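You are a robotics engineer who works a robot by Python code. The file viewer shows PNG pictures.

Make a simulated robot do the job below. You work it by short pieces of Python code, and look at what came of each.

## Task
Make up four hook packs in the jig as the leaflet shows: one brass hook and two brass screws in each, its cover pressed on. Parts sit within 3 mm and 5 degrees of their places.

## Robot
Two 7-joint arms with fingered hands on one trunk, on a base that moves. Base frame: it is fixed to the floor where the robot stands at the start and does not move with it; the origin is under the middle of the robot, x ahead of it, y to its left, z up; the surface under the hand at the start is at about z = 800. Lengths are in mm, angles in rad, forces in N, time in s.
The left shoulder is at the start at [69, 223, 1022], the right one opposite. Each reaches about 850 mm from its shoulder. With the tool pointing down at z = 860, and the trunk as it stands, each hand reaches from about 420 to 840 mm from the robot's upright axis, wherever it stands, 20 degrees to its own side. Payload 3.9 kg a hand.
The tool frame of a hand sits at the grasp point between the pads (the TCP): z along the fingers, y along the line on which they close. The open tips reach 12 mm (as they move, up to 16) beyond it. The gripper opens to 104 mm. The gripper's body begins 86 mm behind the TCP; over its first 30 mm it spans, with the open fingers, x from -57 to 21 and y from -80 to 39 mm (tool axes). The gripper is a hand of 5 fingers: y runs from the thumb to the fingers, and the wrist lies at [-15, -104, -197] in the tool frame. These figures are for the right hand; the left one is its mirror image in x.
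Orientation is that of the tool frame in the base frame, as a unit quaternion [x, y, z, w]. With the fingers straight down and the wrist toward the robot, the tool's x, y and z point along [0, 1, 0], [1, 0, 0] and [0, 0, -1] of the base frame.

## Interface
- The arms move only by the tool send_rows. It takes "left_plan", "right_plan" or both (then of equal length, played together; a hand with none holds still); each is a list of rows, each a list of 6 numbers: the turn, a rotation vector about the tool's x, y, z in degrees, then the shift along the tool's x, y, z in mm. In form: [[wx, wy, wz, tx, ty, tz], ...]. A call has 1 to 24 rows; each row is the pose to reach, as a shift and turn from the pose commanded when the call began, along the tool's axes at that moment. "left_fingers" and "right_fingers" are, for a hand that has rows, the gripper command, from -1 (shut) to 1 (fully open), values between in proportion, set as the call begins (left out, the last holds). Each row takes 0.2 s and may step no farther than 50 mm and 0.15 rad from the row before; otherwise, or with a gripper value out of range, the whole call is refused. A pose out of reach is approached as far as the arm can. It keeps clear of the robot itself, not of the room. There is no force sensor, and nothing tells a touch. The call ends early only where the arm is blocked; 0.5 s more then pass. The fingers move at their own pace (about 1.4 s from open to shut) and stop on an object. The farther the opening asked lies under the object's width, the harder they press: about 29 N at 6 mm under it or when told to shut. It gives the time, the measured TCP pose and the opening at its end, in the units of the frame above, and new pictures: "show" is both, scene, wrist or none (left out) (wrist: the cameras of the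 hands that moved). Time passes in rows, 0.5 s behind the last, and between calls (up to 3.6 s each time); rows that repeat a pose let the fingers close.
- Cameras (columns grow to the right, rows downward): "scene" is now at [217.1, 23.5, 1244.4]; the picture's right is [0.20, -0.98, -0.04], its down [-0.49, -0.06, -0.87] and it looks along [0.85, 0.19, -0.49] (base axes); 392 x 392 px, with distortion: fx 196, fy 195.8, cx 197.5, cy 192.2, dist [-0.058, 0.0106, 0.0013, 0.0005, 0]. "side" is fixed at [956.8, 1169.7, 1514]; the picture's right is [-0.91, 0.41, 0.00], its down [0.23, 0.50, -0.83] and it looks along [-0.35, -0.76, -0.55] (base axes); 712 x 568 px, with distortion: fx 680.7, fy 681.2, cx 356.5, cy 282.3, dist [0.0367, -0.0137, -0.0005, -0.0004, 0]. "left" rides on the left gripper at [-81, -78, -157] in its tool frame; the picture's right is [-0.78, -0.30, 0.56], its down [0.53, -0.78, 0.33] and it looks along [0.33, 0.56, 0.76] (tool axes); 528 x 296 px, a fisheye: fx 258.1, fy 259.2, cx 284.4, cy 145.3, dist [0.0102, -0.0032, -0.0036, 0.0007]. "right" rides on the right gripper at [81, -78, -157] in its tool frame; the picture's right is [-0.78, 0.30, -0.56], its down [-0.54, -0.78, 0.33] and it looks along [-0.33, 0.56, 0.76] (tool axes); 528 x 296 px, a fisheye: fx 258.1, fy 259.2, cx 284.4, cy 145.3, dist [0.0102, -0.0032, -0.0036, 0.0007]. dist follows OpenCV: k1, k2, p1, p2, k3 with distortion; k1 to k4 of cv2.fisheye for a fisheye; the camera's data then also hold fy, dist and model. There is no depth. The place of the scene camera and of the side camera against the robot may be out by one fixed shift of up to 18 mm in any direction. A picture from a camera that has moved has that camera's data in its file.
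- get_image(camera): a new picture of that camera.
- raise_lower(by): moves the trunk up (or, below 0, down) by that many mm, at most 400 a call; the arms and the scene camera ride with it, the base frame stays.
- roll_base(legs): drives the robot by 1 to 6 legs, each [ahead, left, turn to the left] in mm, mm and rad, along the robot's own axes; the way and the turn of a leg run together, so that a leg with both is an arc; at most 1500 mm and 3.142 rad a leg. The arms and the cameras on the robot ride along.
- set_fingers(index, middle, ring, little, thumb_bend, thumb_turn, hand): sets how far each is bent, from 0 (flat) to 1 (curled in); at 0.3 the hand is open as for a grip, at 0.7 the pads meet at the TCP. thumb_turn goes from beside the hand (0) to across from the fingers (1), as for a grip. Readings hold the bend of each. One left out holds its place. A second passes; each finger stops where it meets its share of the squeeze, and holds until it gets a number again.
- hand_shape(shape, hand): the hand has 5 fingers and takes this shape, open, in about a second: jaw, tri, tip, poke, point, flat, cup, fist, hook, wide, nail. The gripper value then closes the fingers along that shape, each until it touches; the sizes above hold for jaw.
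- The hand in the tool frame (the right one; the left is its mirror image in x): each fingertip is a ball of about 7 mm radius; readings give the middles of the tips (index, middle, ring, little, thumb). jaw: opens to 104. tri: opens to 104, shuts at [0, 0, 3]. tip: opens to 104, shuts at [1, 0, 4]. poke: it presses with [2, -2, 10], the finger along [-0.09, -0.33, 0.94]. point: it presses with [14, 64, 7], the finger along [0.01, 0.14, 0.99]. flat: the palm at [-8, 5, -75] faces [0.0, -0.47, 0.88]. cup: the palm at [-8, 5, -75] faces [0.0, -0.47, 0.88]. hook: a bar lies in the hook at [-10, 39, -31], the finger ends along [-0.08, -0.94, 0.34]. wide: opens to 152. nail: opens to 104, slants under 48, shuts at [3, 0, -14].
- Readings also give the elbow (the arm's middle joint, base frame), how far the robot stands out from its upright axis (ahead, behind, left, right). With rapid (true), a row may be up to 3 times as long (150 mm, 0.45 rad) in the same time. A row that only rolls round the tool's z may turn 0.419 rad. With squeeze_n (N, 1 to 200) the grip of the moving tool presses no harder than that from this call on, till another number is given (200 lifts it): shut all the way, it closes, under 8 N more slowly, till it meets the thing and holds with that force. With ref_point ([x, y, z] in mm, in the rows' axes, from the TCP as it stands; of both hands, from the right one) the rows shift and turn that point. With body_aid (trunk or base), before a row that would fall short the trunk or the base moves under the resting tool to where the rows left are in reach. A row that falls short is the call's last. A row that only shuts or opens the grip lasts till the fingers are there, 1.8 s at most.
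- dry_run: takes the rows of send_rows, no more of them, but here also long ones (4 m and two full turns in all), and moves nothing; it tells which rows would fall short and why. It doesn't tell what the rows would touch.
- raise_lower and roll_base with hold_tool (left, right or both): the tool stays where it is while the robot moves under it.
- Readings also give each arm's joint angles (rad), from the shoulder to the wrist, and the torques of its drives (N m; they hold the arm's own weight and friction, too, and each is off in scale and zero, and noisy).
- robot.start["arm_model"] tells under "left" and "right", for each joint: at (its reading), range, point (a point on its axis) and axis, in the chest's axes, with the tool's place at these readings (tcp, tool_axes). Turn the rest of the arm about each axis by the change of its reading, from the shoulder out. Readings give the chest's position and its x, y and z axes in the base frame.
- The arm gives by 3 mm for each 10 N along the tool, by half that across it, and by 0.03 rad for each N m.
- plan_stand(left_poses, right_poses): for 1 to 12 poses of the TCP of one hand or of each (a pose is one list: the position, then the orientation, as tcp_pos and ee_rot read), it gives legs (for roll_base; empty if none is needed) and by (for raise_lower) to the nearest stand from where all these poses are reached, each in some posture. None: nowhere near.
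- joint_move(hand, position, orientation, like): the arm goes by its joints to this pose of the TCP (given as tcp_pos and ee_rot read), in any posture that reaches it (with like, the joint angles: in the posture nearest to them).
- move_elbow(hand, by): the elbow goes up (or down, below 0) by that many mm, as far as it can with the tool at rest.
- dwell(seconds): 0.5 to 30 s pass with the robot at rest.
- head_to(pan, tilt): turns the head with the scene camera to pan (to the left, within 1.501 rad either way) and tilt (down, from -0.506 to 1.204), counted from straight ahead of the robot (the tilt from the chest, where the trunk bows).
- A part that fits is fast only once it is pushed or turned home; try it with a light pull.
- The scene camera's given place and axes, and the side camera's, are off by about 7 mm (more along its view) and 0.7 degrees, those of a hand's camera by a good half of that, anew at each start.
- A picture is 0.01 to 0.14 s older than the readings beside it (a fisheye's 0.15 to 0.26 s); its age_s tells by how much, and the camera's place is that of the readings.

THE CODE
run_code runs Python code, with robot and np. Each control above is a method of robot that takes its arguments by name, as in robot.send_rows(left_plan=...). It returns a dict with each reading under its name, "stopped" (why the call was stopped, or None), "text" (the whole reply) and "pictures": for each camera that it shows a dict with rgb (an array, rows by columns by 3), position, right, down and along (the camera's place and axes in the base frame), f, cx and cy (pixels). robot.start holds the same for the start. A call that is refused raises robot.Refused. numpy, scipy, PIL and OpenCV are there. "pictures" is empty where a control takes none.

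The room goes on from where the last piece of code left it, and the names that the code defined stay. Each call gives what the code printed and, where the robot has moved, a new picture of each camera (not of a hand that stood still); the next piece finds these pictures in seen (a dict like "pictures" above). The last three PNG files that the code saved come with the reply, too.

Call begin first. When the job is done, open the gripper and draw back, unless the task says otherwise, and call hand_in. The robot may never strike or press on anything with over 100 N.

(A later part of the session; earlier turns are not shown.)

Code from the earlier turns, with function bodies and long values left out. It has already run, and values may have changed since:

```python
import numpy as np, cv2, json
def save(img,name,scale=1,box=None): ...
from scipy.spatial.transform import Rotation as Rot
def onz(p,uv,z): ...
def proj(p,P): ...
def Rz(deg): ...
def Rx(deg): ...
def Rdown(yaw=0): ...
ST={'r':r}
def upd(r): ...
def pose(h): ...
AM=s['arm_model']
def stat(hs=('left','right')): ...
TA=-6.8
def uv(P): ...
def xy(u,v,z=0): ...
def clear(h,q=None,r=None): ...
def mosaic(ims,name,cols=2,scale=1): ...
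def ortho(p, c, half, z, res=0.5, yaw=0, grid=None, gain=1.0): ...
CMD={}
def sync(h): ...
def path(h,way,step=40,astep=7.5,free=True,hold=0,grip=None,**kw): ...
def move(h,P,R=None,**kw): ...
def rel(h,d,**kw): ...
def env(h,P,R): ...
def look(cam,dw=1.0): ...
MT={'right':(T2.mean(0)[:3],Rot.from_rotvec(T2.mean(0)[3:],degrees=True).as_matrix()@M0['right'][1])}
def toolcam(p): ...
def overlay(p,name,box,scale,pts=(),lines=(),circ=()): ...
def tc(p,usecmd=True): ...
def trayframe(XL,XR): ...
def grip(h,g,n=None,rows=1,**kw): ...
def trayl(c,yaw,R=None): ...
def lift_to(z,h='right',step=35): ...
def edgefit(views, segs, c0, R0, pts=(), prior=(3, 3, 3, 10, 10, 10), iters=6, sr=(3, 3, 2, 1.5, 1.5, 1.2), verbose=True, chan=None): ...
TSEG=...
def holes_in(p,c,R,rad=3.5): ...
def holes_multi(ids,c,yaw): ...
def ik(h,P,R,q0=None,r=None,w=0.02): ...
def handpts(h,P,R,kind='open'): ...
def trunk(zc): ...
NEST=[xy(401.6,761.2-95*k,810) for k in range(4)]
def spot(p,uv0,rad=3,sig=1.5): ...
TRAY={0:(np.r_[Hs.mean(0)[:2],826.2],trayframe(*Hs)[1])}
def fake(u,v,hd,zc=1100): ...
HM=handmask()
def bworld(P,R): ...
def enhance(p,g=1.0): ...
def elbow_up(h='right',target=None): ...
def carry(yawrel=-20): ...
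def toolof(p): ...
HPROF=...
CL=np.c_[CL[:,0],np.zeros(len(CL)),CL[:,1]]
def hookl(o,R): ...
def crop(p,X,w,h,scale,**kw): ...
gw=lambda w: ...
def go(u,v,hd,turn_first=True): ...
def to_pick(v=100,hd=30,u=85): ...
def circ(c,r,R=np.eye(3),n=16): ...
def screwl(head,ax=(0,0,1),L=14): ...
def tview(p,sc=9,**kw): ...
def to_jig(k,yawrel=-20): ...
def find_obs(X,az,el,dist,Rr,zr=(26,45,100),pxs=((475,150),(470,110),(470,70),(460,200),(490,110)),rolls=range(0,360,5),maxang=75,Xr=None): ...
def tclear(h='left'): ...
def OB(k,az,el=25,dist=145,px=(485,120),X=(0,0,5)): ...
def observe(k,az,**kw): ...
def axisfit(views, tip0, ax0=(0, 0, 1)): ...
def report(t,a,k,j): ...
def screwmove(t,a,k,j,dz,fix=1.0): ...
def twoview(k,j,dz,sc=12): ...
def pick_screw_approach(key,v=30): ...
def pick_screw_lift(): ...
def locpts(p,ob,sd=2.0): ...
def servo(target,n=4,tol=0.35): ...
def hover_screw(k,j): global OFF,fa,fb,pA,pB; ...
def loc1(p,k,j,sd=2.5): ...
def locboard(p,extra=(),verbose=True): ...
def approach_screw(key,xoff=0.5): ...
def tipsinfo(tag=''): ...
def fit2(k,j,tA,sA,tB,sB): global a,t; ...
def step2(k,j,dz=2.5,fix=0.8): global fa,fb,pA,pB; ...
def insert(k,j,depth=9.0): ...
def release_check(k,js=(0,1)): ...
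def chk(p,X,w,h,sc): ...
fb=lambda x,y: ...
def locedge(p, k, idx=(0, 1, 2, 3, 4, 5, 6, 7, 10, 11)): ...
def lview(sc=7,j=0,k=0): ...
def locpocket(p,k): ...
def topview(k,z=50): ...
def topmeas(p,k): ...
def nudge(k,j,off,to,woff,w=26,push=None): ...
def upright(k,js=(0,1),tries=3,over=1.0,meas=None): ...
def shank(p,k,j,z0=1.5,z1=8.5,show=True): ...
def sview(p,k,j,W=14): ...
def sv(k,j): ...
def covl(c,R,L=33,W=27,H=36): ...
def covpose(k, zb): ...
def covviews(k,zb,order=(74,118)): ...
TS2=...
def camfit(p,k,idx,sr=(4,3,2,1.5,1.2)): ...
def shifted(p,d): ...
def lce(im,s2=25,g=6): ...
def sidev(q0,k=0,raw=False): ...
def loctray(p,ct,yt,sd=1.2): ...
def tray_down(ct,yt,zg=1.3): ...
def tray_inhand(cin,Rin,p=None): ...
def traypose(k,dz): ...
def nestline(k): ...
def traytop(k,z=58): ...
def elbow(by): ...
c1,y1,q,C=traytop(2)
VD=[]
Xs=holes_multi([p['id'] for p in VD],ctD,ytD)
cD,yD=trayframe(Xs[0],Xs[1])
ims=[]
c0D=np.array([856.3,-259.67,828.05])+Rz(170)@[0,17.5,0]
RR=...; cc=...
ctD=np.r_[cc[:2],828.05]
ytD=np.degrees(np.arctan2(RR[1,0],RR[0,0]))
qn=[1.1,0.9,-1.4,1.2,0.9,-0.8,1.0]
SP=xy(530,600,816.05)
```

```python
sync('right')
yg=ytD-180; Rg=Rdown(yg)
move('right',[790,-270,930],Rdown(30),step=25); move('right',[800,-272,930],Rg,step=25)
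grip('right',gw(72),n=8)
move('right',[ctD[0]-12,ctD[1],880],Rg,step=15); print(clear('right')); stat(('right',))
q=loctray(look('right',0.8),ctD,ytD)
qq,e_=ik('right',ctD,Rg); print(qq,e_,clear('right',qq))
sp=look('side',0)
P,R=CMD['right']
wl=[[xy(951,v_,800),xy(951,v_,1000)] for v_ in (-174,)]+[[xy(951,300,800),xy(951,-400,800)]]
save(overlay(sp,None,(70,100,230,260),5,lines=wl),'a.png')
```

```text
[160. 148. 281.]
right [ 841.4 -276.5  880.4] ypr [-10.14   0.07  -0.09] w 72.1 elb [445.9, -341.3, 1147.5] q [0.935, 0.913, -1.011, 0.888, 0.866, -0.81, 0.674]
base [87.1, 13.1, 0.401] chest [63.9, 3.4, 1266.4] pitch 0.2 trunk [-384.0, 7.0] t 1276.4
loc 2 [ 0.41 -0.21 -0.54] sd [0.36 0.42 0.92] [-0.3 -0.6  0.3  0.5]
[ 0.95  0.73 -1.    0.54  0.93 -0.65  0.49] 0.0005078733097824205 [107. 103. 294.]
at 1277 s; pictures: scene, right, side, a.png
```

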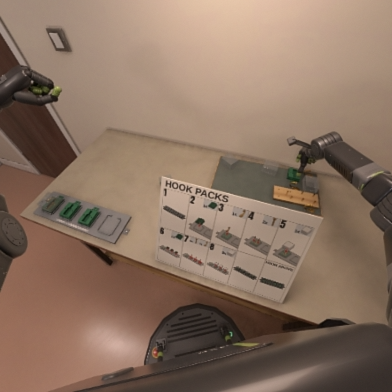

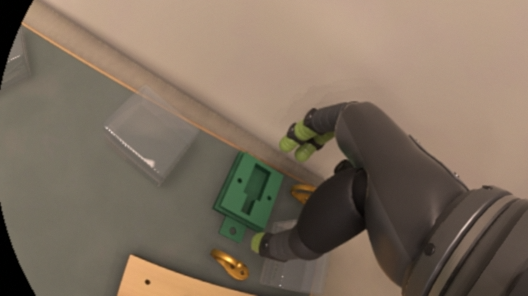

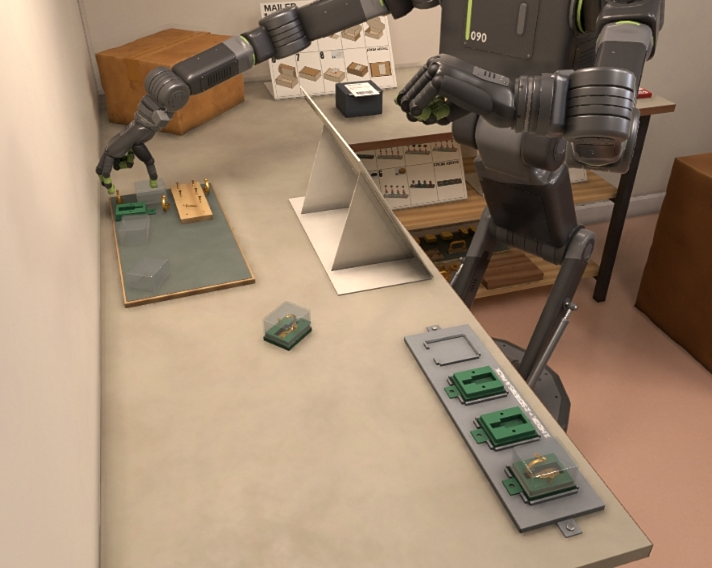

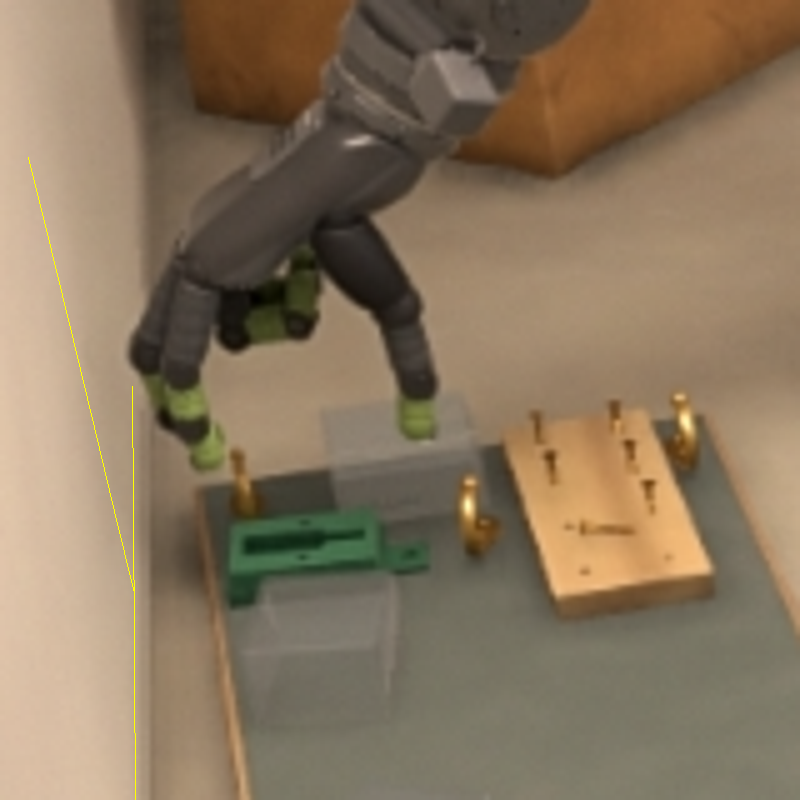

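```python
grip('right',gw(69),n=8)
ct,yt=ctD,ytD
T=ct+Rg@[0,-1.0,0]+[0,0,0.0]
path('right',[(T+[-6,0,35],Rg),(T+[0,0,18],None)],step=8)
q=loctray(look('right',0.7),ct,yt); e=toolof(q)[0]-(T+[0,0,18]); print(e,clear('right'),pose('right')[0]-CMD['right'][0])
rel('right',np.array([0,0,-18])-e*0.8,step=4)
q=loctray(look('right',0.7),ct,yt); Pt,Rt_=toolof(q); print('err',Pt-T,clear('right'))
cin,Rin=Rt_.T@(ct-Pt),Rt_.T@Rz(yt)
def tray_inhand(cin,Rin,p=None):
    p=toolcam(p or look('right',0.8)); rev=Rin[1,0]<0
    idx=[0,1,2,3,4,5,6,7,10,11] if not rev else [0,1,2,3,4,5,6,7,8,9]
    c1,R1=edgefit([(p,idx)],TSEG if not rev else [((-28,24.3,0),(-10,24.3,0))]+TS2[1:2]+[((30.5,-22,0),(30.5,-10,0)),((-30.5,22,0),(-30.5,14,0))]+TS2[4:],cin,Rin,pts=holes_in(p,cin,Rin),prior=(2,2,1.5,4,4,4))
    return c1,R1,crop(p,cin,120,120,4,lines=trayl(c1,0,R1)[0][:2],pts=trayl(c1,0,R1)[1])[0]
c0,R0_,A=tray_inhand(cin,Rin,q); print(cin,c0)
sp=look('side',0); save(overlay(sp,None,(70,120,230,260),5,lines=wl),'b.png')
grip('right',gw(52),n=8); upd(robot.dwell(seconds=1.0)); print(ST['r']['right_fingertips'],ST['r']['right_gripper_width'])
rel('right',[0,0,6],step=2)
c1,R1,B=tray_inhand(c0,R0_); print(c1,ST['r']['right_fingertips'],ST['r']['right_gripper_width'])
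mosaic([A,B],'a.png',2)
```

```text
loc 2 [ 0.14  0.28 -0.73] sd [0.31 0.43 0.8 ] [-0.3 -0.1  0.3  0. ]
[ 0.82 -0.56 -0.62] [126. 120. 291.] [ 0.61 -1.07 -0.16]
loc 2 [ 0.5   0.   -1.07] sd [0.33 0.45 0.77] [-0.5 -0.2  0.4  0.2]
err [ 0.27 -0.   -0.12] [113. 108. 290.]
edgefit n 20 rms 1.08 dx [ 0.4  -0.12 -0.42  0.78 -0.18  0.29] sd [0.4  0.41 0.81 0.66 0.62 0.28]
[-0.04  0.73 -0.12] [ 0.36  0.61 -0.54]
[[7.5, 34.8, 3.9], [-8.2, 34.8, 4.4], [-25.2, -3.6, -66.0], [-36.4, -6.2, -71.0], [0.3, -36.8, 3.3]] 56.1
edgefit n 20 rms 1.06 dx [-0.9  -1.98  1.42 -0.32 -0.13 -0.98] sd [0.42 0.41 0.86 0.57 0.64 0.25]
[-0.55 -1.37  0.88] [[7.5, 34.8, 3.9], [-8.2, 34.8, 4.4], [-25.2, -3.6, -66.0], [-36.4, -6.2, -71.0], [0.3, -36.8, 3.3]] 55.9
at 1286 s; pictures: scene, right, side, b.png, a.png
```

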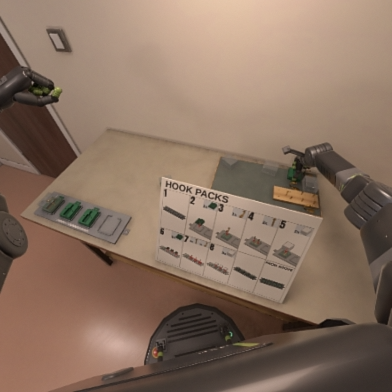

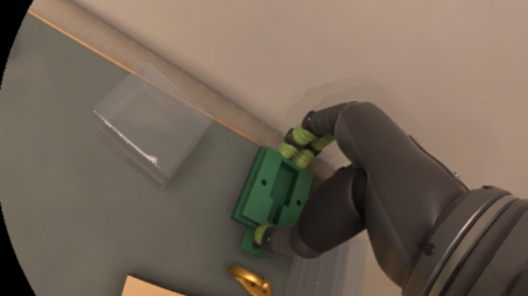

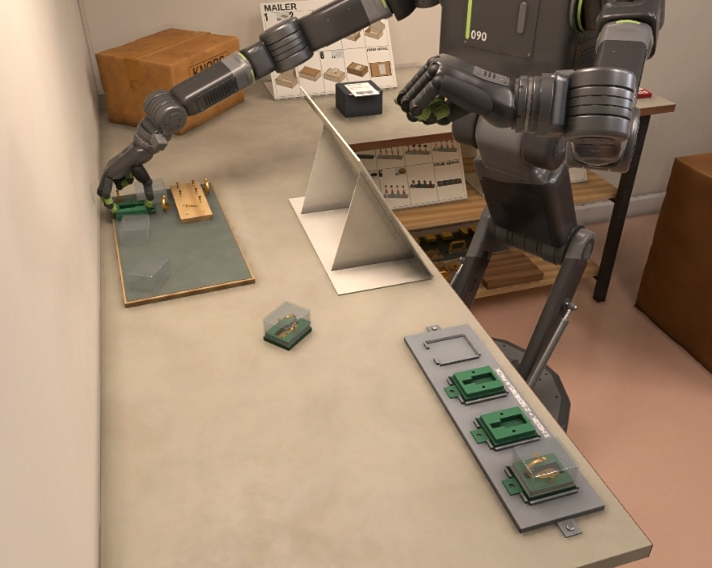

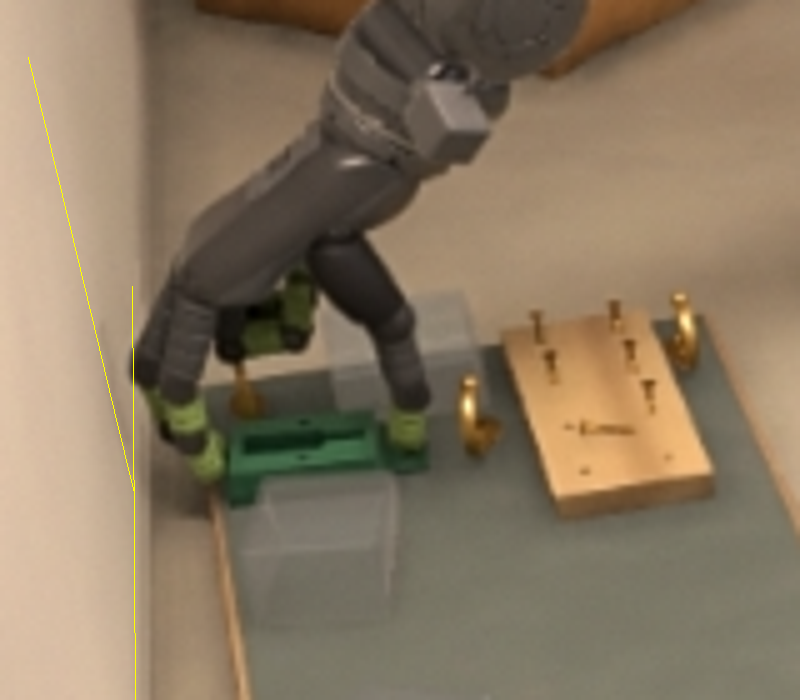

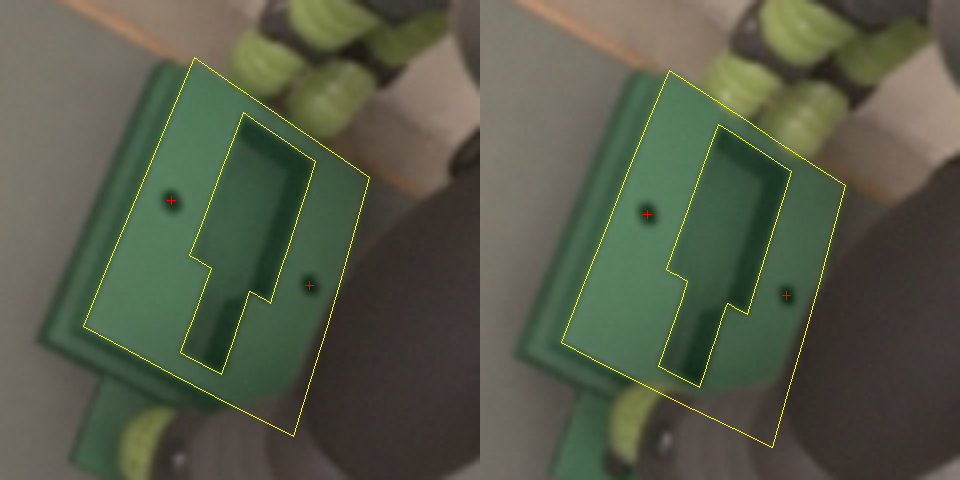

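```python
tb=(cin-c0, Rin@R0_.T)
rel('right',[-3,0,45],step=9); rel('right',[-30,0,35],step=15)
carry(10)
go(40,780,30)
Rs=Rdown(TA+90)
move('right',SP+[0,0,170],Rdown(TA+60),step=35); print(clear('right'))
move('right',SP+[0,0,30],Rs,step=25); print(clear('right')); stat(('right',))
c2,R2,A=tray_inhand(c1,R1)
save(A,'a.png'); print(c2,Rot.from_matrix(R2@Rin.T).as_rotvec(degrees=True))
```

```text
[330. 253. 269.]
[230. 175. 233.]
right [597.3 533.  845.1] ypr [83.23  0.01  0.23] w 55.2 elb [393.5, 293.3, 1221.2] q [0.557, 1.428, -1.196, 1.649, 2.175, -0.637, -1.386]
base [134.2, 775.6, 0.398] chest [110.1, 763.6, 1272.5] pitch 0.1 trunk [-387.0, 4.0] t 1304.5
edgefit n 20 rms 1.43 dx [-0.14  0.2   0.71  0.69  2.27  0.15] sd [0.44 0.43 0.9  0.67 0.69 0.28]
[-0.68 -1.17  1.58] [ 1.13  1.96 -0.55]
at 1305 s; pictures: scene, right, left, side, a.png
```

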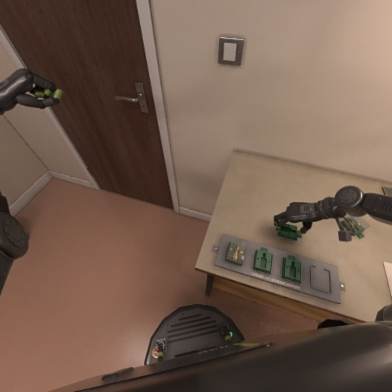

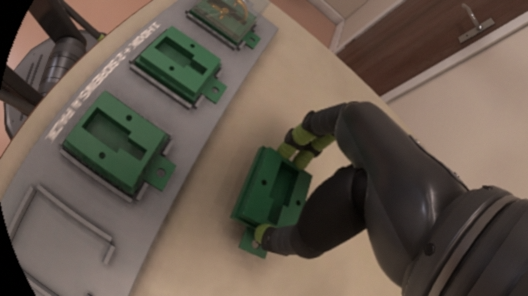

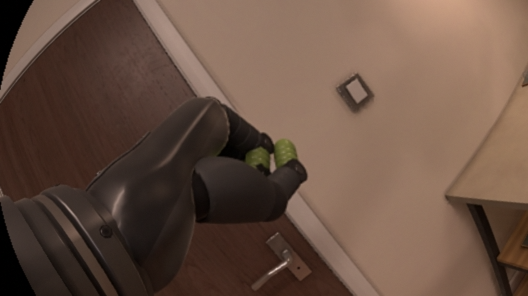

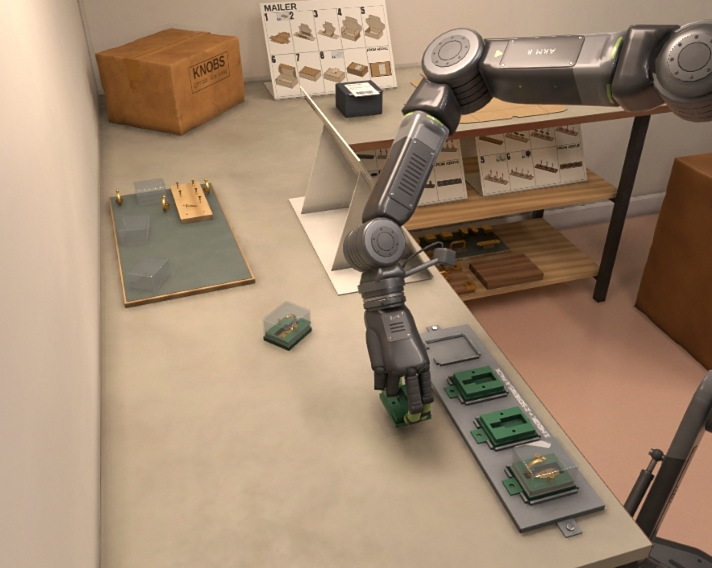

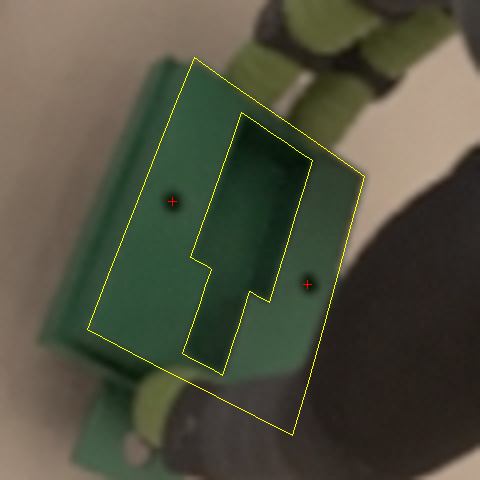

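```python
Rs=Rdown(TA+102)
move('right',SP+[0,0,12],Rs,step=8); pr=tc(look('right',0.7)); e=toolof(pr)[0]-(SP+[0,0,12]); print(e)
rel('right',[0,0,-10.8-e[2]*0.7],step=1.5); print(pose('right')[0])
grip('right',gw(76)); rel('right',[0,0,45],step=8)
p=tc(look('right',0.8))
yt=TA+102+180; ct=SP.copy()
cc,RR=edgefit([(p,[0,1,2,3,4,5,6,7,8,9])],TS2,ct,Rz(yt),pts=holes_in(p,ct,Rz(yt),5),prior=(3,3,0.1,0.1,0.1,4))
ct=np.r_[cc[:2],816.05]; yt=np.degrees(np.arctan2(RR[1,0],RR[0,0])); print(ct,yt)
lift_to(1000,step=30); move('right',*bworld([520,-230,1120],Rdown(0)),step=35)
go(40,1000,30); go(100,1010,-40)
trunk(1180)
r=ST['r']; qq,e_=ik('right',ct,Rdown(yt)); print(qq,e_); stat()
```

```text
[0.   0.76 0.34]
[597.4 533.9 816.6]
edgefit n 30 rms 1.02 dx [ 0.9  -2.17 -0.   -0.03 -0.01  0.63] sd [0.1  0.1  0.1  0.1  0.1  0.25]
[598.22 530.85 816.05] -84.17345670774337
[ 1.02  0.02 -1.09  1.07  0.2  -1.6   1.5 ] 0.0004983821891503585
left [ 829.2  673.9 1141.5] ypr [-108.79  -51.45    3.2 ] w 0.0 elb [660.0, 1003.8, 1042.3] q [1.087, 0.321, 0.162, 1.042, 1.471, -1.433, -1.045]
right [ 408.6  459.2 1029.8] ypr [-46.31  -0.17  -0.19] w 75.6 elb [66.8, 515.8, 1066.9] q [1.082, 0.75, -0.702, 1.92, 0.827, -1.698, 0.747]
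base [214.5, 990.4, -0.811] chest [204.0, 1002.2, 1179.9] pitch 2.1 trunk [-295.0, 97.0] t 1327.6
at 1328 s; pictures: scene, right, left, side
```

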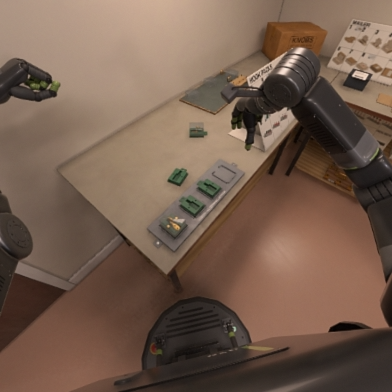

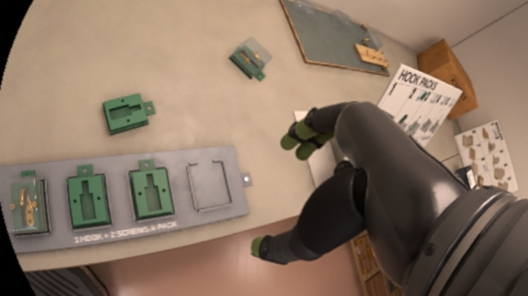

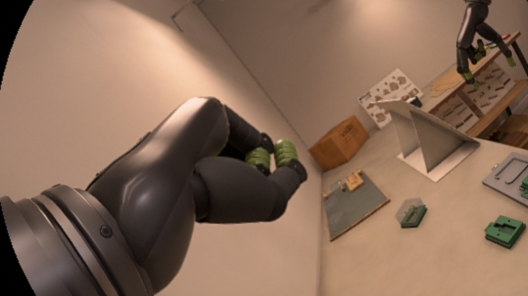

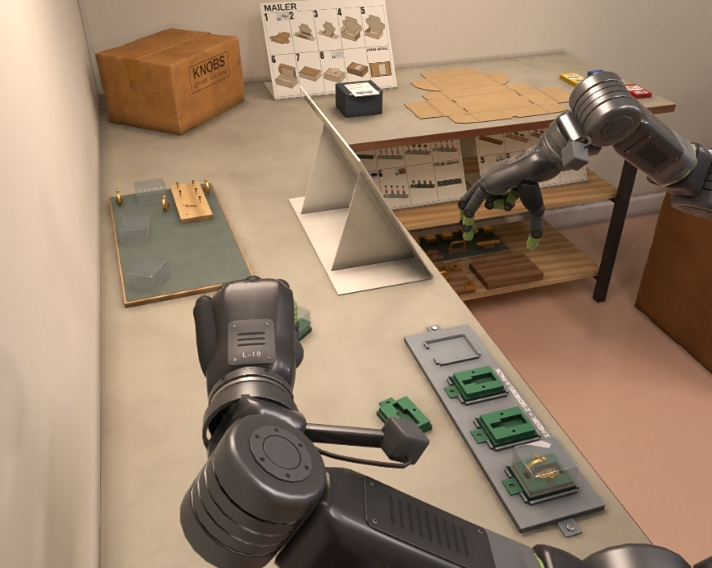

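```python
W,rw=handpts('left',*CMD['left'],'fist'); W2,r2=handpts('right',ct+[0,0,100],Rdown(yt)); print((np.linalg.norm(W[:,None]-W2[None],axis=2)-rw[:,None]-r2[None]).min())
path('right',[(ct+[-30,0,130],Rdown(yt)),(ct+[0,0,47],None)],step=30); stat(('right',))
p=tc(look('right',0.8))
cc,RR=edgefit([(p,[0,1,2,3,4,5,6,7,10,11])],TSEG,ct,Rz(yt),pts=holes_in(p,ct,Rz(yt),5),prior=(3,3,0.1,0.1,0.1,4))
ct=np.r_[cc[:2],816.05]; yt=np.degrees(np.arctan2(RR[1,0],RR[0,0])); print(ct,yt)
cin,Rin,q=tray_down(ct,yt,zg=0.0)
c0,R0_,A=tray_inhand(cin,Rin,q); print(cin,c0)
assert c0[2]<0.8
grip('right',gw(52),n=8); upd(robot.dwell(seconds=1.0)); print(ST['r']['right_fingertips'],ST['r']['right_gripper_width'])
rel('right',[0,0,6],step=2)
c1,R1,B=tray_inhand(c0,R0_); print(c1,ST['r']['right_fingertips'],ST['r']['right_gripper_width'])
mosaic([A,B],'a.png',2)
```

```text
135.32385481349718
right [600.6 531.7 862.2] ypr [-84.27   0.22   0.13] w 75.6 elb [272.7, 607.0, 1039.3] q [1.134, 0.061, -1.162, 1.154, 0.339, -1.689, 1.541]
base [214.4, 990.4, -0.811] chest [205.8, 1003.6, 1179.9] pitch 2.1 trunk [-295.0, 97.0] t 1330.2
edgefit n 20 rms 1.12 dx [-0.22  1.05 -0.    0.01 -0.01  0.06] sd [0.09 0.13 0.1  0.1  0.1  0.26]
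[598.   531.9  816.05] -84.11716758720728
loc 2 [-0.3  -0.31 -0.26] sd [0.31 0.37 0.74] [ 0.2  0.1 -0.2 -0.2]
[ 0.35 -1.13 -0.83] [445. 419. 367.]
loc 2 [-0.23 -0.06 -0.41] sd [0.33 0.4  0.72] [ 0.5 -0.3 -0.5  0.3]
err [-0.68 -0.03 -0.31] [448. 420. 371.]
edgefit n 20 rms 1.11 dx [ 0.79 -0.61 -1.03  0.09  0.54 -0.25] sd [0.41 0.44 0.86 0.72 0.7  0.31]
[ 0.68  0.03 -0.31] [ 1.47 -0.58 -1.33]
[[9.3, 36.9, 3.7], [-8.9, 35.4, 3.7], [-25.4, -6.0, -61.2], [-36.9, -7.2, -67.0], [0.1, -36.6, 3.3]] 59.0
edgefit n 20 rms 1.1 dx [-0.05  0.34  1.38  2.5   2.32  0.37] sd [0.42 0.46 0.89 0.6  0.65 0.28]
[ 1.42 -0.24  0.05] [[7.8, 35.3, 3.6], [-8.2, 34.4, 3.7], [-25.3, -4.1, -65.7], [-37.5, -4.7, -71.0], [0.3, -34.7, 3.5]] 55.4
at 1339 s; pictures: scene, right, side, a.png
```

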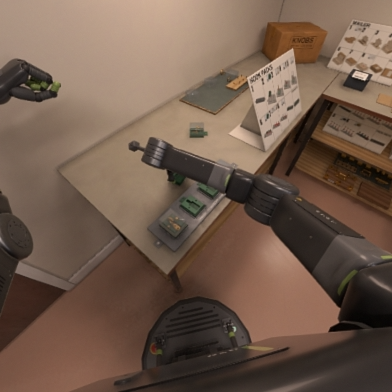

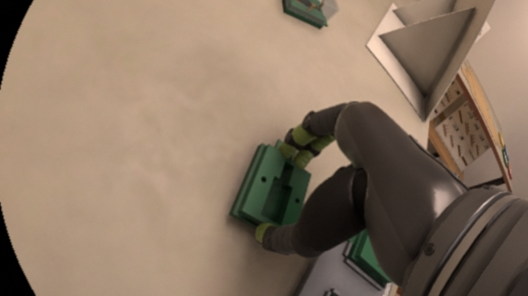

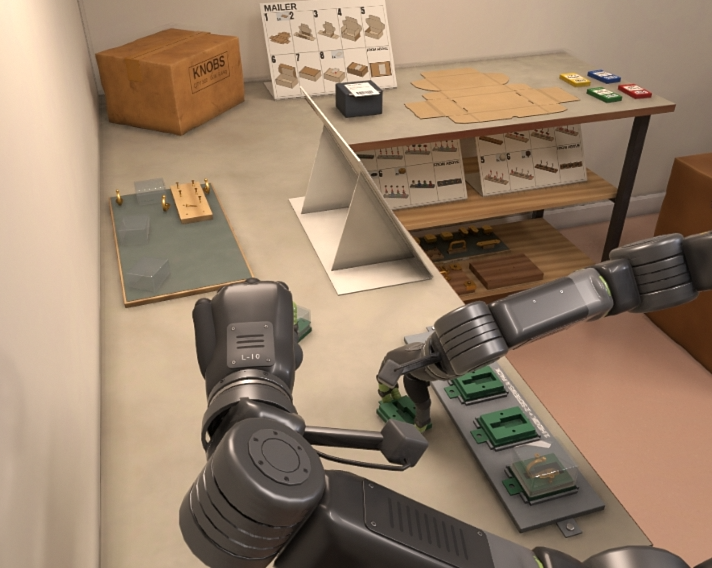

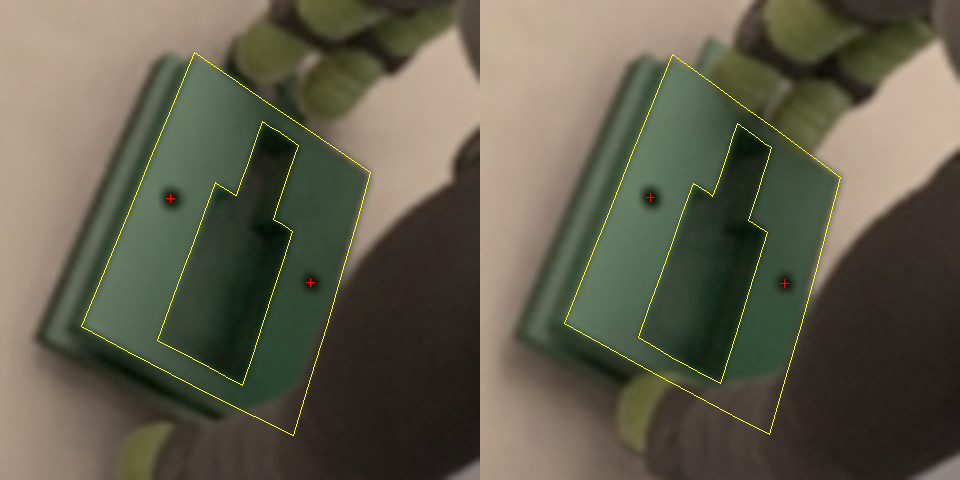

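```python
tb=(cin-c0, Rin@R0_.T)
rel('right',[0,0,70],step=14)
k=3; TRAY[k]=(NEST[k]+[0,0,16.2],TA)
move('right',NEST[3]+[0,0,75],Rdown(TA),step=25,astep=6); print(clear('right')); stat(('right',))
c2,R2,A=tray_inhand(c1,R1)
cin=c1*0.5+c2*0.5+tb[0]*0.8; Rin=Rot.from_rotvec(Rot.from_matrix(tb[1]@R2@Rdown(0)).as_rotvec()*0.8).as_matrix()@Rdown(0).T; print(cin,Rot.from_matrix(Rdown(0)@Rin).as_rotvec(degrees=True))
P,R=traypose(k,9)
move('right',P,R,step=10)
pr=tc(look('right',0.8)); e=toolof(pr)[0]-P; print(e,clear('right'))
B=crop(pr,NEST[k]+[0,0,10],120,120,4,lines=nestline(k))[0]
mosaic([A,B],'a.png',2)
```

```text
[497. 272. 216.]
right [454.2 428.1 885.6] ypr [-6.81  0.08 -0.09] w 54.3 elb [56.5, 510.1, 1067.2] q [1.086, 0.792, -1.068, 1.477, 1.283, -1.004, -0.133]
base [214.4, 990.4, -0.811] chest [205.5, 1003.8, 1178.8] pitch 2.1 trunk [-295.0, 97.0] t 1344.8
edgefit n 20 rms 1.13 dx [-0.38  0.55  1.91 -0.65  0.14 -0.27] sd [0.57 0.59 1.19 0.75 0.59 0.33]
[0.6  0.52 1.83] [1.96 1.31 0.02]
[-0.64 -0.51 -0.34] [495. 262. 216.]
at 1348 s; pictures: scene, right, side, a.png
```

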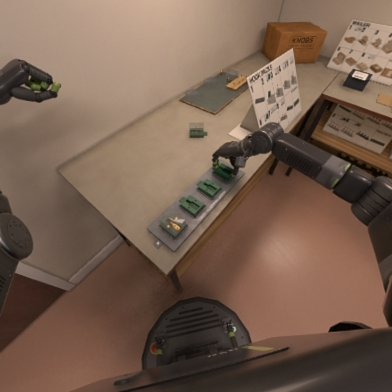

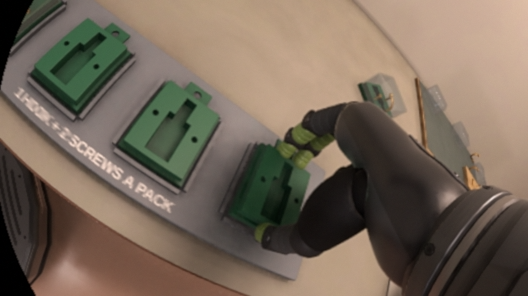

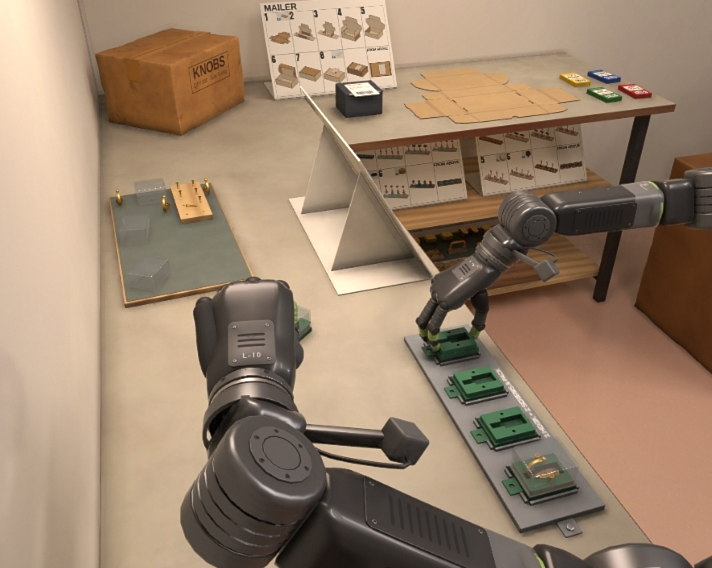

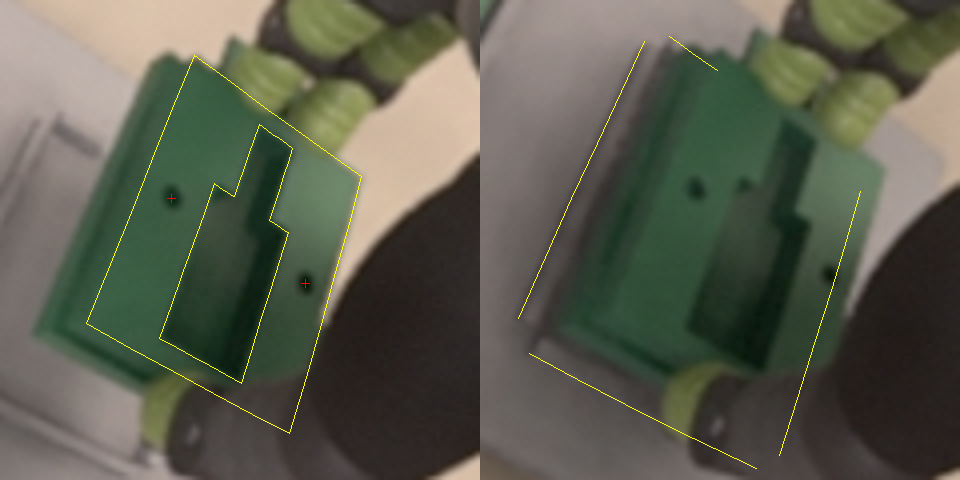

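```python
P,R=traypose(3,0); P=P-e*0.8
move('right',P+[0,0,3],R,step=1.5,free=False)
move('right',P+[0,0,-0.8],R,step=0.8,free=False); pb=look('right',0.6); print(pose('right')[0]-CMD['right'][0])
_,_,B=tray_inhand(c2,R2,pb)
grip('right',gw(76)); rel('right',[0,0,55],step=8); grip('right',gw(30))
ims=[]
qq,e_=ik('right',NEST[3]+[0,0,16+58+165.6]-Rdown(TA)@MT['right'][0],Rdown(TA)); print(e_,clear('right',qq))
for k in (3,2,1):
    c1,y1,q,C=traytop(k,62); ims.append(C); print(clear('right'))
    if k==3: TRAY[3]=(np.r_[c1[:2],826.2],y1)
    else: print('vs before',c1-TRAY[k][0],y1-TRAY[k][1])
mosaic(ims[::-1],'b.png',3)
```

```text
[-1.31  0.36 -0.61]
edgefit n 20 rms 1.13 dx [ 0.2  -0.03 -0.26 -1.13 -1.42 -0.03] sd [0.43 0.42 0.89 0.63 0.66 0.28]
0.0011146492942209181 [435. 159. 123.]
edgefit n 27 rms 0.87 dx [-0.68  0.67  0.03  0.    0.   -0.19] sd [0.1  0.06 0.11 0.05 0.05 0.26]
tray-nest uv [-0.76  0.59 16.23] yaw -6.99274976000901
[436. 162. 124.]
edgefit n 27 rms 1.16 dx [ 0.16  0.19  0.06  0.    0.   -0.02] sd [0.09 0.07 0.13 0.05 0.05 0.27]
tray-nest uv [-0.76  0.28 16.26] yaw -6.865401097328702
[450. 239. 218.]
vs before [0.16 0.19 0.06] -0.017410902227882552
edgefit n 29 rms 1.47 dx [ 0.19  1.39  0.05 -0.    0.   -0.2 ] sd [0.1  0.09 0.12 0.05 0.05 0.27]
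tray-nest uv [ 0.53  1.36 16.25] yaw -6.703187595106749
[450. 324. 311.]
vs before [0.19 1.39 0.05] -0.19845026881979422
at 1363 s; pictures: scene, right, side, b.png
```

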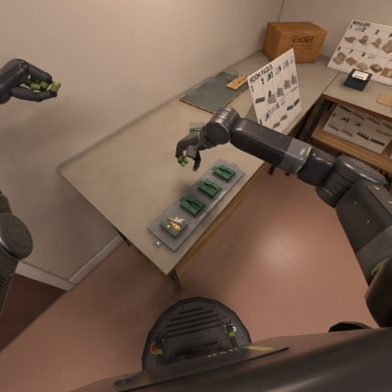

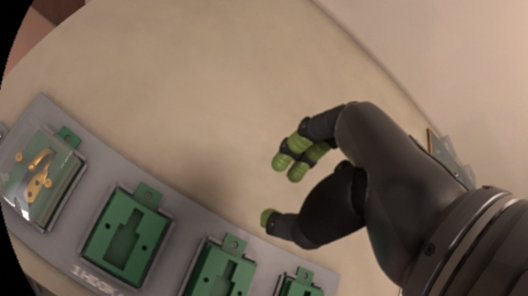

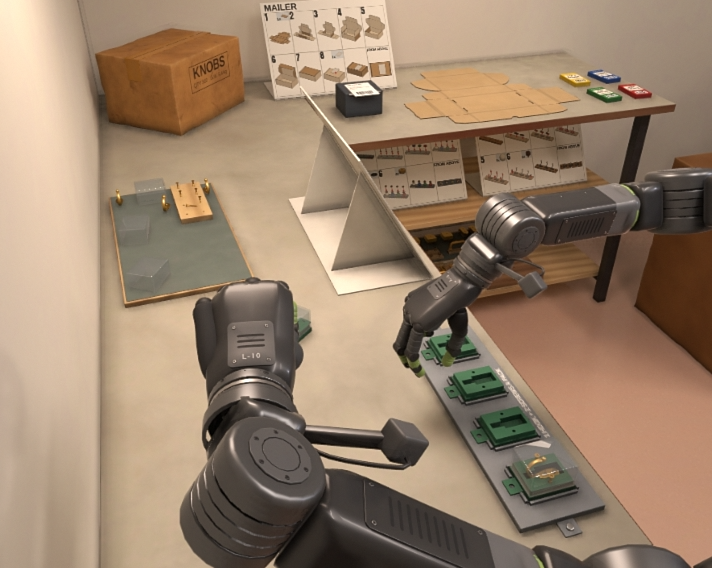

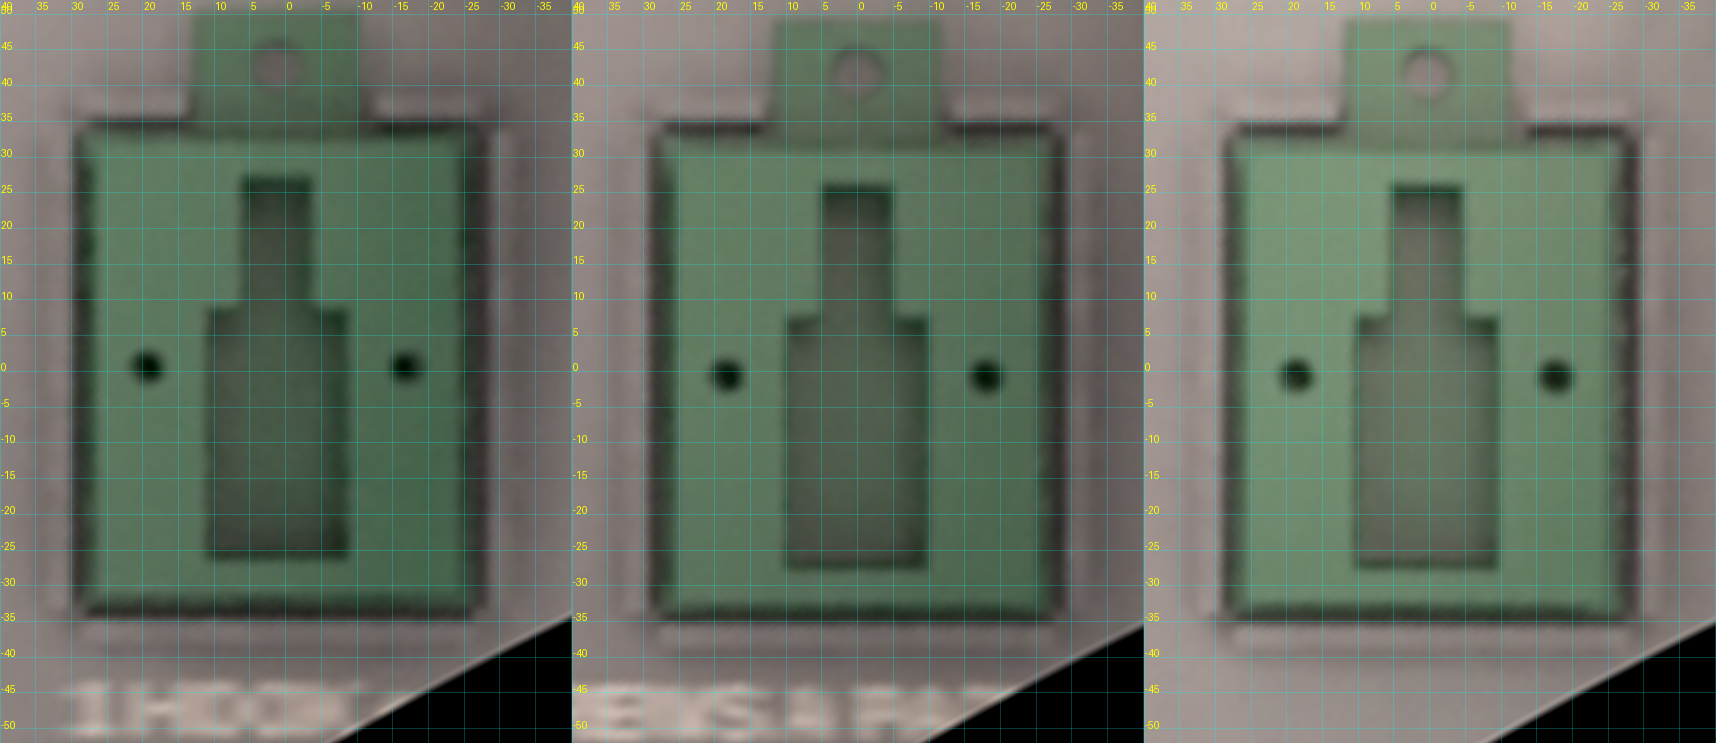

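```python
TRAY[1]=(TRAY[1][0]+[0.1,0.7,0],-6.6)
print(HPROF,CL)
to_pick(-10)
upd(robot.hand_shape(shape='tip',hand='right')); grip('right',gw(15),n=3)
move('right',[760,-260,1060],Rdown(-10)); elbow_up(); print(clear('right'))
HK={2:(np.array([777,-276.3,812.]),72.),3:(np.array([672,-326,812.]),86.),4:(np.array([869,-338,812.]),87.)}
def hookmeas(i,views):
    o,yw=HK[i]; out=[]
    for X in ((0,0,2.8),(-12.1,0,2.8)):
        L=[]
        for p in views:
            Xw=o+Rz(yw)@X; u_=proj(p,Xw)[0]
            if not(8<u_[0]<520 and 8<u_[1]<288) or HM[int(u_[1]),int(u_[0])]>0 and False: continue
            q,cst=spot(p,u_,3.0,1.0)
            if cst>0.2: L.append(onz(p,q,814.8))
        L=np.array(L).reshape(-1,3); print(np.round(L[:,:2],1).tolist()); out.append(np.median(L,0))
    d=out[0]-out[1]; yw=np.degrees(np.arctan2(d[1],d[0])); o=(out[0]+out[1])/2+Rz(yw)@[6.05,0,-2.8]; print(i,o,yw,np.linalg.norm(d)); return o,yw
VL=[locboard(p) for p in VD]
HK[2]=hookmeas(2,VL); HK[3]=hookmeas(3,VL[2:]); HK[4]=hookmeas(4,[VL[0],VL[2]])
mosaic([crop(p,HK[i][0]+[0,0,12],70,70,5,lines=hookl(HK[i][0],Rz(HK[i][1]))[0],pts=hookl(HK[i][0],Rz(HK[i][1]))[1])[0] for i,p in ((2,VL[0]),(2,VL[1]),(2,VL[2]),(3,VL[2]),(4,VL[0]),(4,VL[2]))],'a.png',3)
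```

```text
[[ 7.3 31. ]
 [12.  30.3]
 [17.  29.2]
 [21.5 26.6]
 [25.  22.3]
 [26.8 17. ]
 [26.7 13. ]
 [24.6  7.8]
 [21.   4. ]
 [17.   1.9]
 [12.   1.1]] [[ 7.3   0.   31.  ]
 [ 7.97  0.   30.9 ]
 [ 8.64  0.   30.8 ]
 [ 9.31  0.   30.7 ]
 [ 9.99  0.   30.6 ]
 [10.66  0.   30.5 ]
 [11.33  0.   30.4 ]
 [12.    0.   30.3 ]
 [12.    0.   30.3 ]
 [12.71  0.   30.14]
 [13.43  0.   29.99]
 [14.14  0.   29.83]
 [14.86  0.   29.67]
 [15.57  0.   29.51]
 [16.29  0.   29.36]
 [17.    0.   29.2 ]
 [17.    0.   29.2 ]
 [17.64  0.   28.83]
 [18.29  0.   28.46]
 [18.93  0.   28.09]
 [19.57  0.   27.71]
 [20.21  0.   27.34]
 [20.86  0.   26.97]
 [21.5   0.   26.6 ]
 [21.5   0.   26.6 ]
 [22.    0.   25.99]
 [22.5   0.   25.37]
 [23.    0.   24.76]
 [23.5   0.   24.14]
 [24.    0.   23.53]
 [24.5   0.   22.91]
 [25.    0.   22.3 ]
 [25.    0.   22.3 ]
 [25.26  0.   21.54]
 [25.51  0.   20.79]
 [25.77  0.   20.03]
 [26.03  0.   19.27]
 [26.29  0.   18.51]
 [26.54  0.   17.76]
 [26.8   0.   17.  ]
 [26.8   0.   17.  ]
 [26.79  0.   16.43]
 [26.77  0.   15.86]
 [26.76  0.   15.29]
 [26.74  0.   14.71]
 [26.73  0.   14.14]
 [26.71  0.   13.57]
 [26.7   0.   13.  ]
 [26.7   0.   13.  ]
 [26.4   0.   12.26]
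 [26.1   0.   11.51]
 [25.8   0.   10.77]
 [25.5   0.   10.03]
 [25.2   0.    9.29]
 [24.9   0.    8.54]
 [24.6   0.    7.8 ]
 [24.6   0.    7.8 ]
 [24.09  0.    7.26]
 [23.57  0.    6.71]
 [23.06  0.    6.17]
 [22.54  0.    5.63]
 [22.03  0.    5.09]
 [21.51  0.    4.54]
 [21.    0.    4.  ]
 [21.    0.    4.  ]
 [20.43  0.    3.7 ]
 [19.86  0.    3.4 ]
 [19.29  0.    3.1 ]
 [18.71  0.    2.8 ]
 [18.14  0.    2.5 ]
 [17.57  0.    2.2 ]
 [17.    0.    1.9 ]
 [17.    0.    1.9 ]
 [16.29  0.    1.79]
 [15.57  0.    1.67]
 [14.86  0.    1.56]
 [14.14  0.    1.44]
 [13.43  0.    1.33]
 [12.71  0.    1.21]
 [12.    0.    1.1 ]
 [12.    0.    1.1 ]
 [10.29  0.    1.13]
 [ 8.57  0.    1.16]
 [ 6.86  0.    1.19]
 [ 5.14  0.    1.21]
 [ 3.43  0.    1.24]
 [ 1.71  0.    1.27]
 [ 0.    0.    1.3 ]]
[272. 245. 273.]
loc 3 [ 3.19 -1.28 -3.13] sd [0.1  0.09 0.82] [ 0.4 -0.9  0.1  0.2 -0.4  0.5]
loc 3 [ 1.72  1.08 -3.88] sd [0.19 0.25 0.88] [ 0.8 -0.3  0.2  0.7 -1.  -0.3]
loc 3 [ 2.79  1.17 -2.96] sd [0.21 0.36 0.93] [ 0.8  0.1  0.1  0.4 -0.8 -0.6]
[[777.8, -277.2], [777.5, -277.6], [777.8, -277.7]]
[[773.3, -288.6], [773.4, -289.1], [773.5, -289.2]]
2 [ 777.79 -277.71  812.  ] 68.7150225881004 12.288349162446812
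[[671.3, -326.5]]
[[670.5, -338.8]]
3 [ 671.26 -326.63  812.  ] 86.50742246668548 12.355602991053185
[[870.2, -332.9]]
[[868.3, -348.7], [868.6, -350.3]]
4 [ 869.98 -335.17  812.  ] 84.0108994421989 16.70909456457738
at 1389 s; pictures: scene, right, left, side, a.png
```

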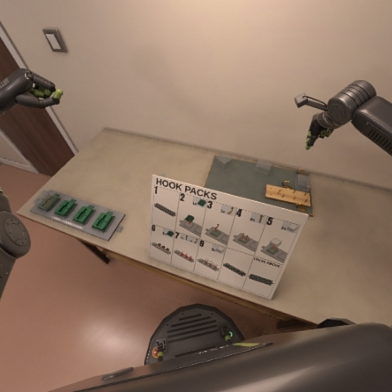

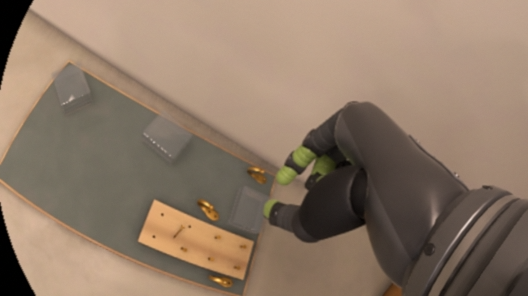

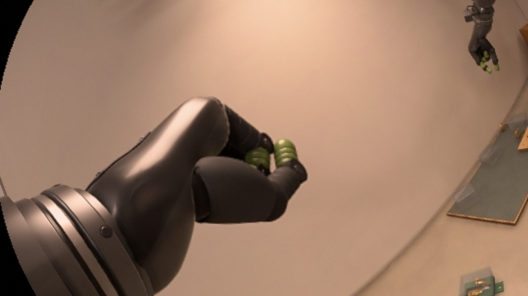

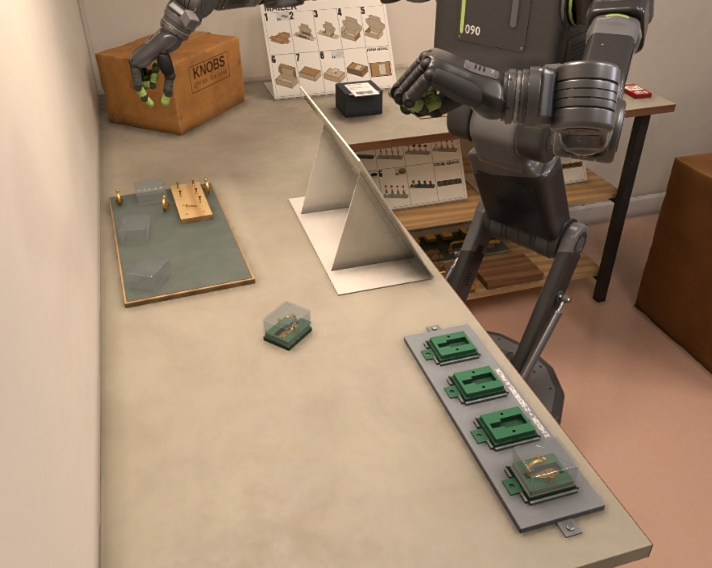

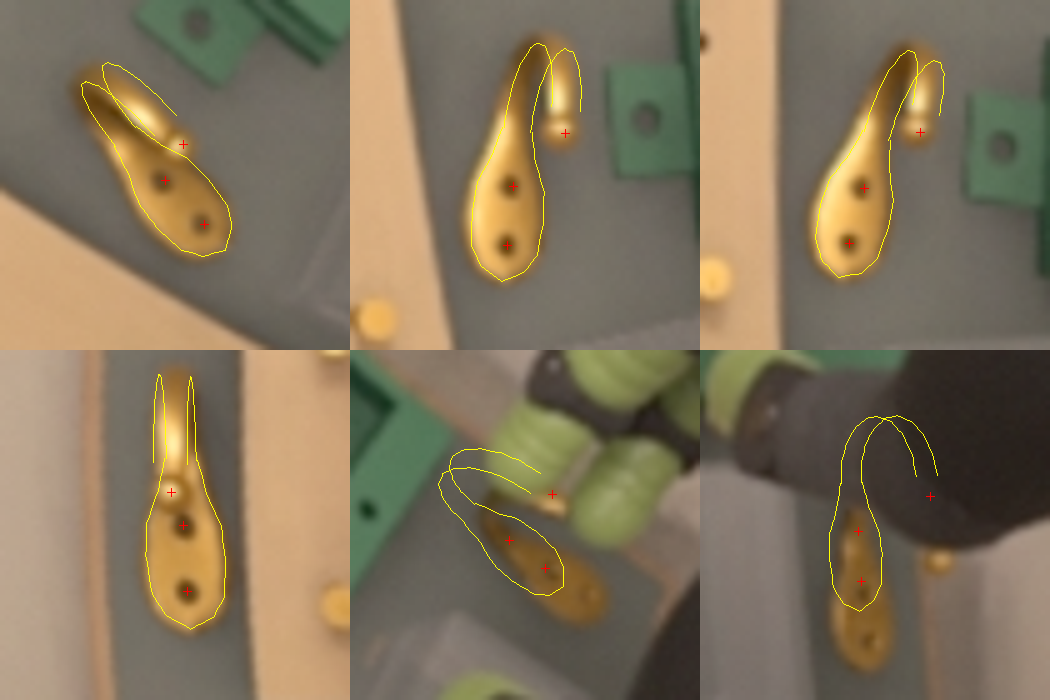

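```python
HK[4]=(np.array([868.4,-349.5,812.]),85.); HK[2]=(np.array([776.8,-276.8,812.]),70.5)
def hookgrip(i,tilt=4,x=13.5,z=31.3):
    o,yw=HK[i]; R=Rdown(yw-90)@Rx(-tilt)
    if (R@[0,0,-1])@(Rdown(yw-90)[:,1])>0: R=Rdown(yw-90)@Rx(tilt)
    B=o+Rz(yw)@[x,0,z-3.5]   # where the middle of the two tip balls goes
    return B-R@[0.3,-0.4,3.5],R
def hookspots(p,o,R,which=(0,1)):
    out=[]
    for X in np.array([(0,0,2.8),(-12.1,0,2.8)])[list(which)]:
        q,cst=spot(p,proj(p,o+R@X)[0],3.5,1.0)
        if cst>0.15: out.append((X,q))
    return out
def hov(p,o,R,w=70,sc=7): 
    L,Pp=hookl(o,R); return crop(p,o+R@[3,0,12],w,w,sc,lines=L,pts=Pp)
T,Rg=hookgrip(2); print(T,Rg[:,2])
path('right',[(T+[0,0,90],Rg),(T+[0,0,28],None)],step=25); print(clear('right'))
p=tc(look('right',0.8)); o,yw=HK[2]
for X,q in hookspots(p,o,Rz(yw)): print(X,onz(p,q,814.8))
mosaic([hov(p,o,Rz(yw))[0],crop(p,o+[0,0,12],70,70,7)[0]],'a.png',2)
```

```text
[ 781.35 -264.41  843.32] [ 0.07 -0.02 -1.  ]
[212. 146. 204.]
[0.  0.  2.8] [[ 776.43 -276.8   814.8 ]]
[-12.1   0.    2.8] [[ 775.83 -290.8   814.8 ]]
at 1393 s; pictures: scene, right, side, a.png
```

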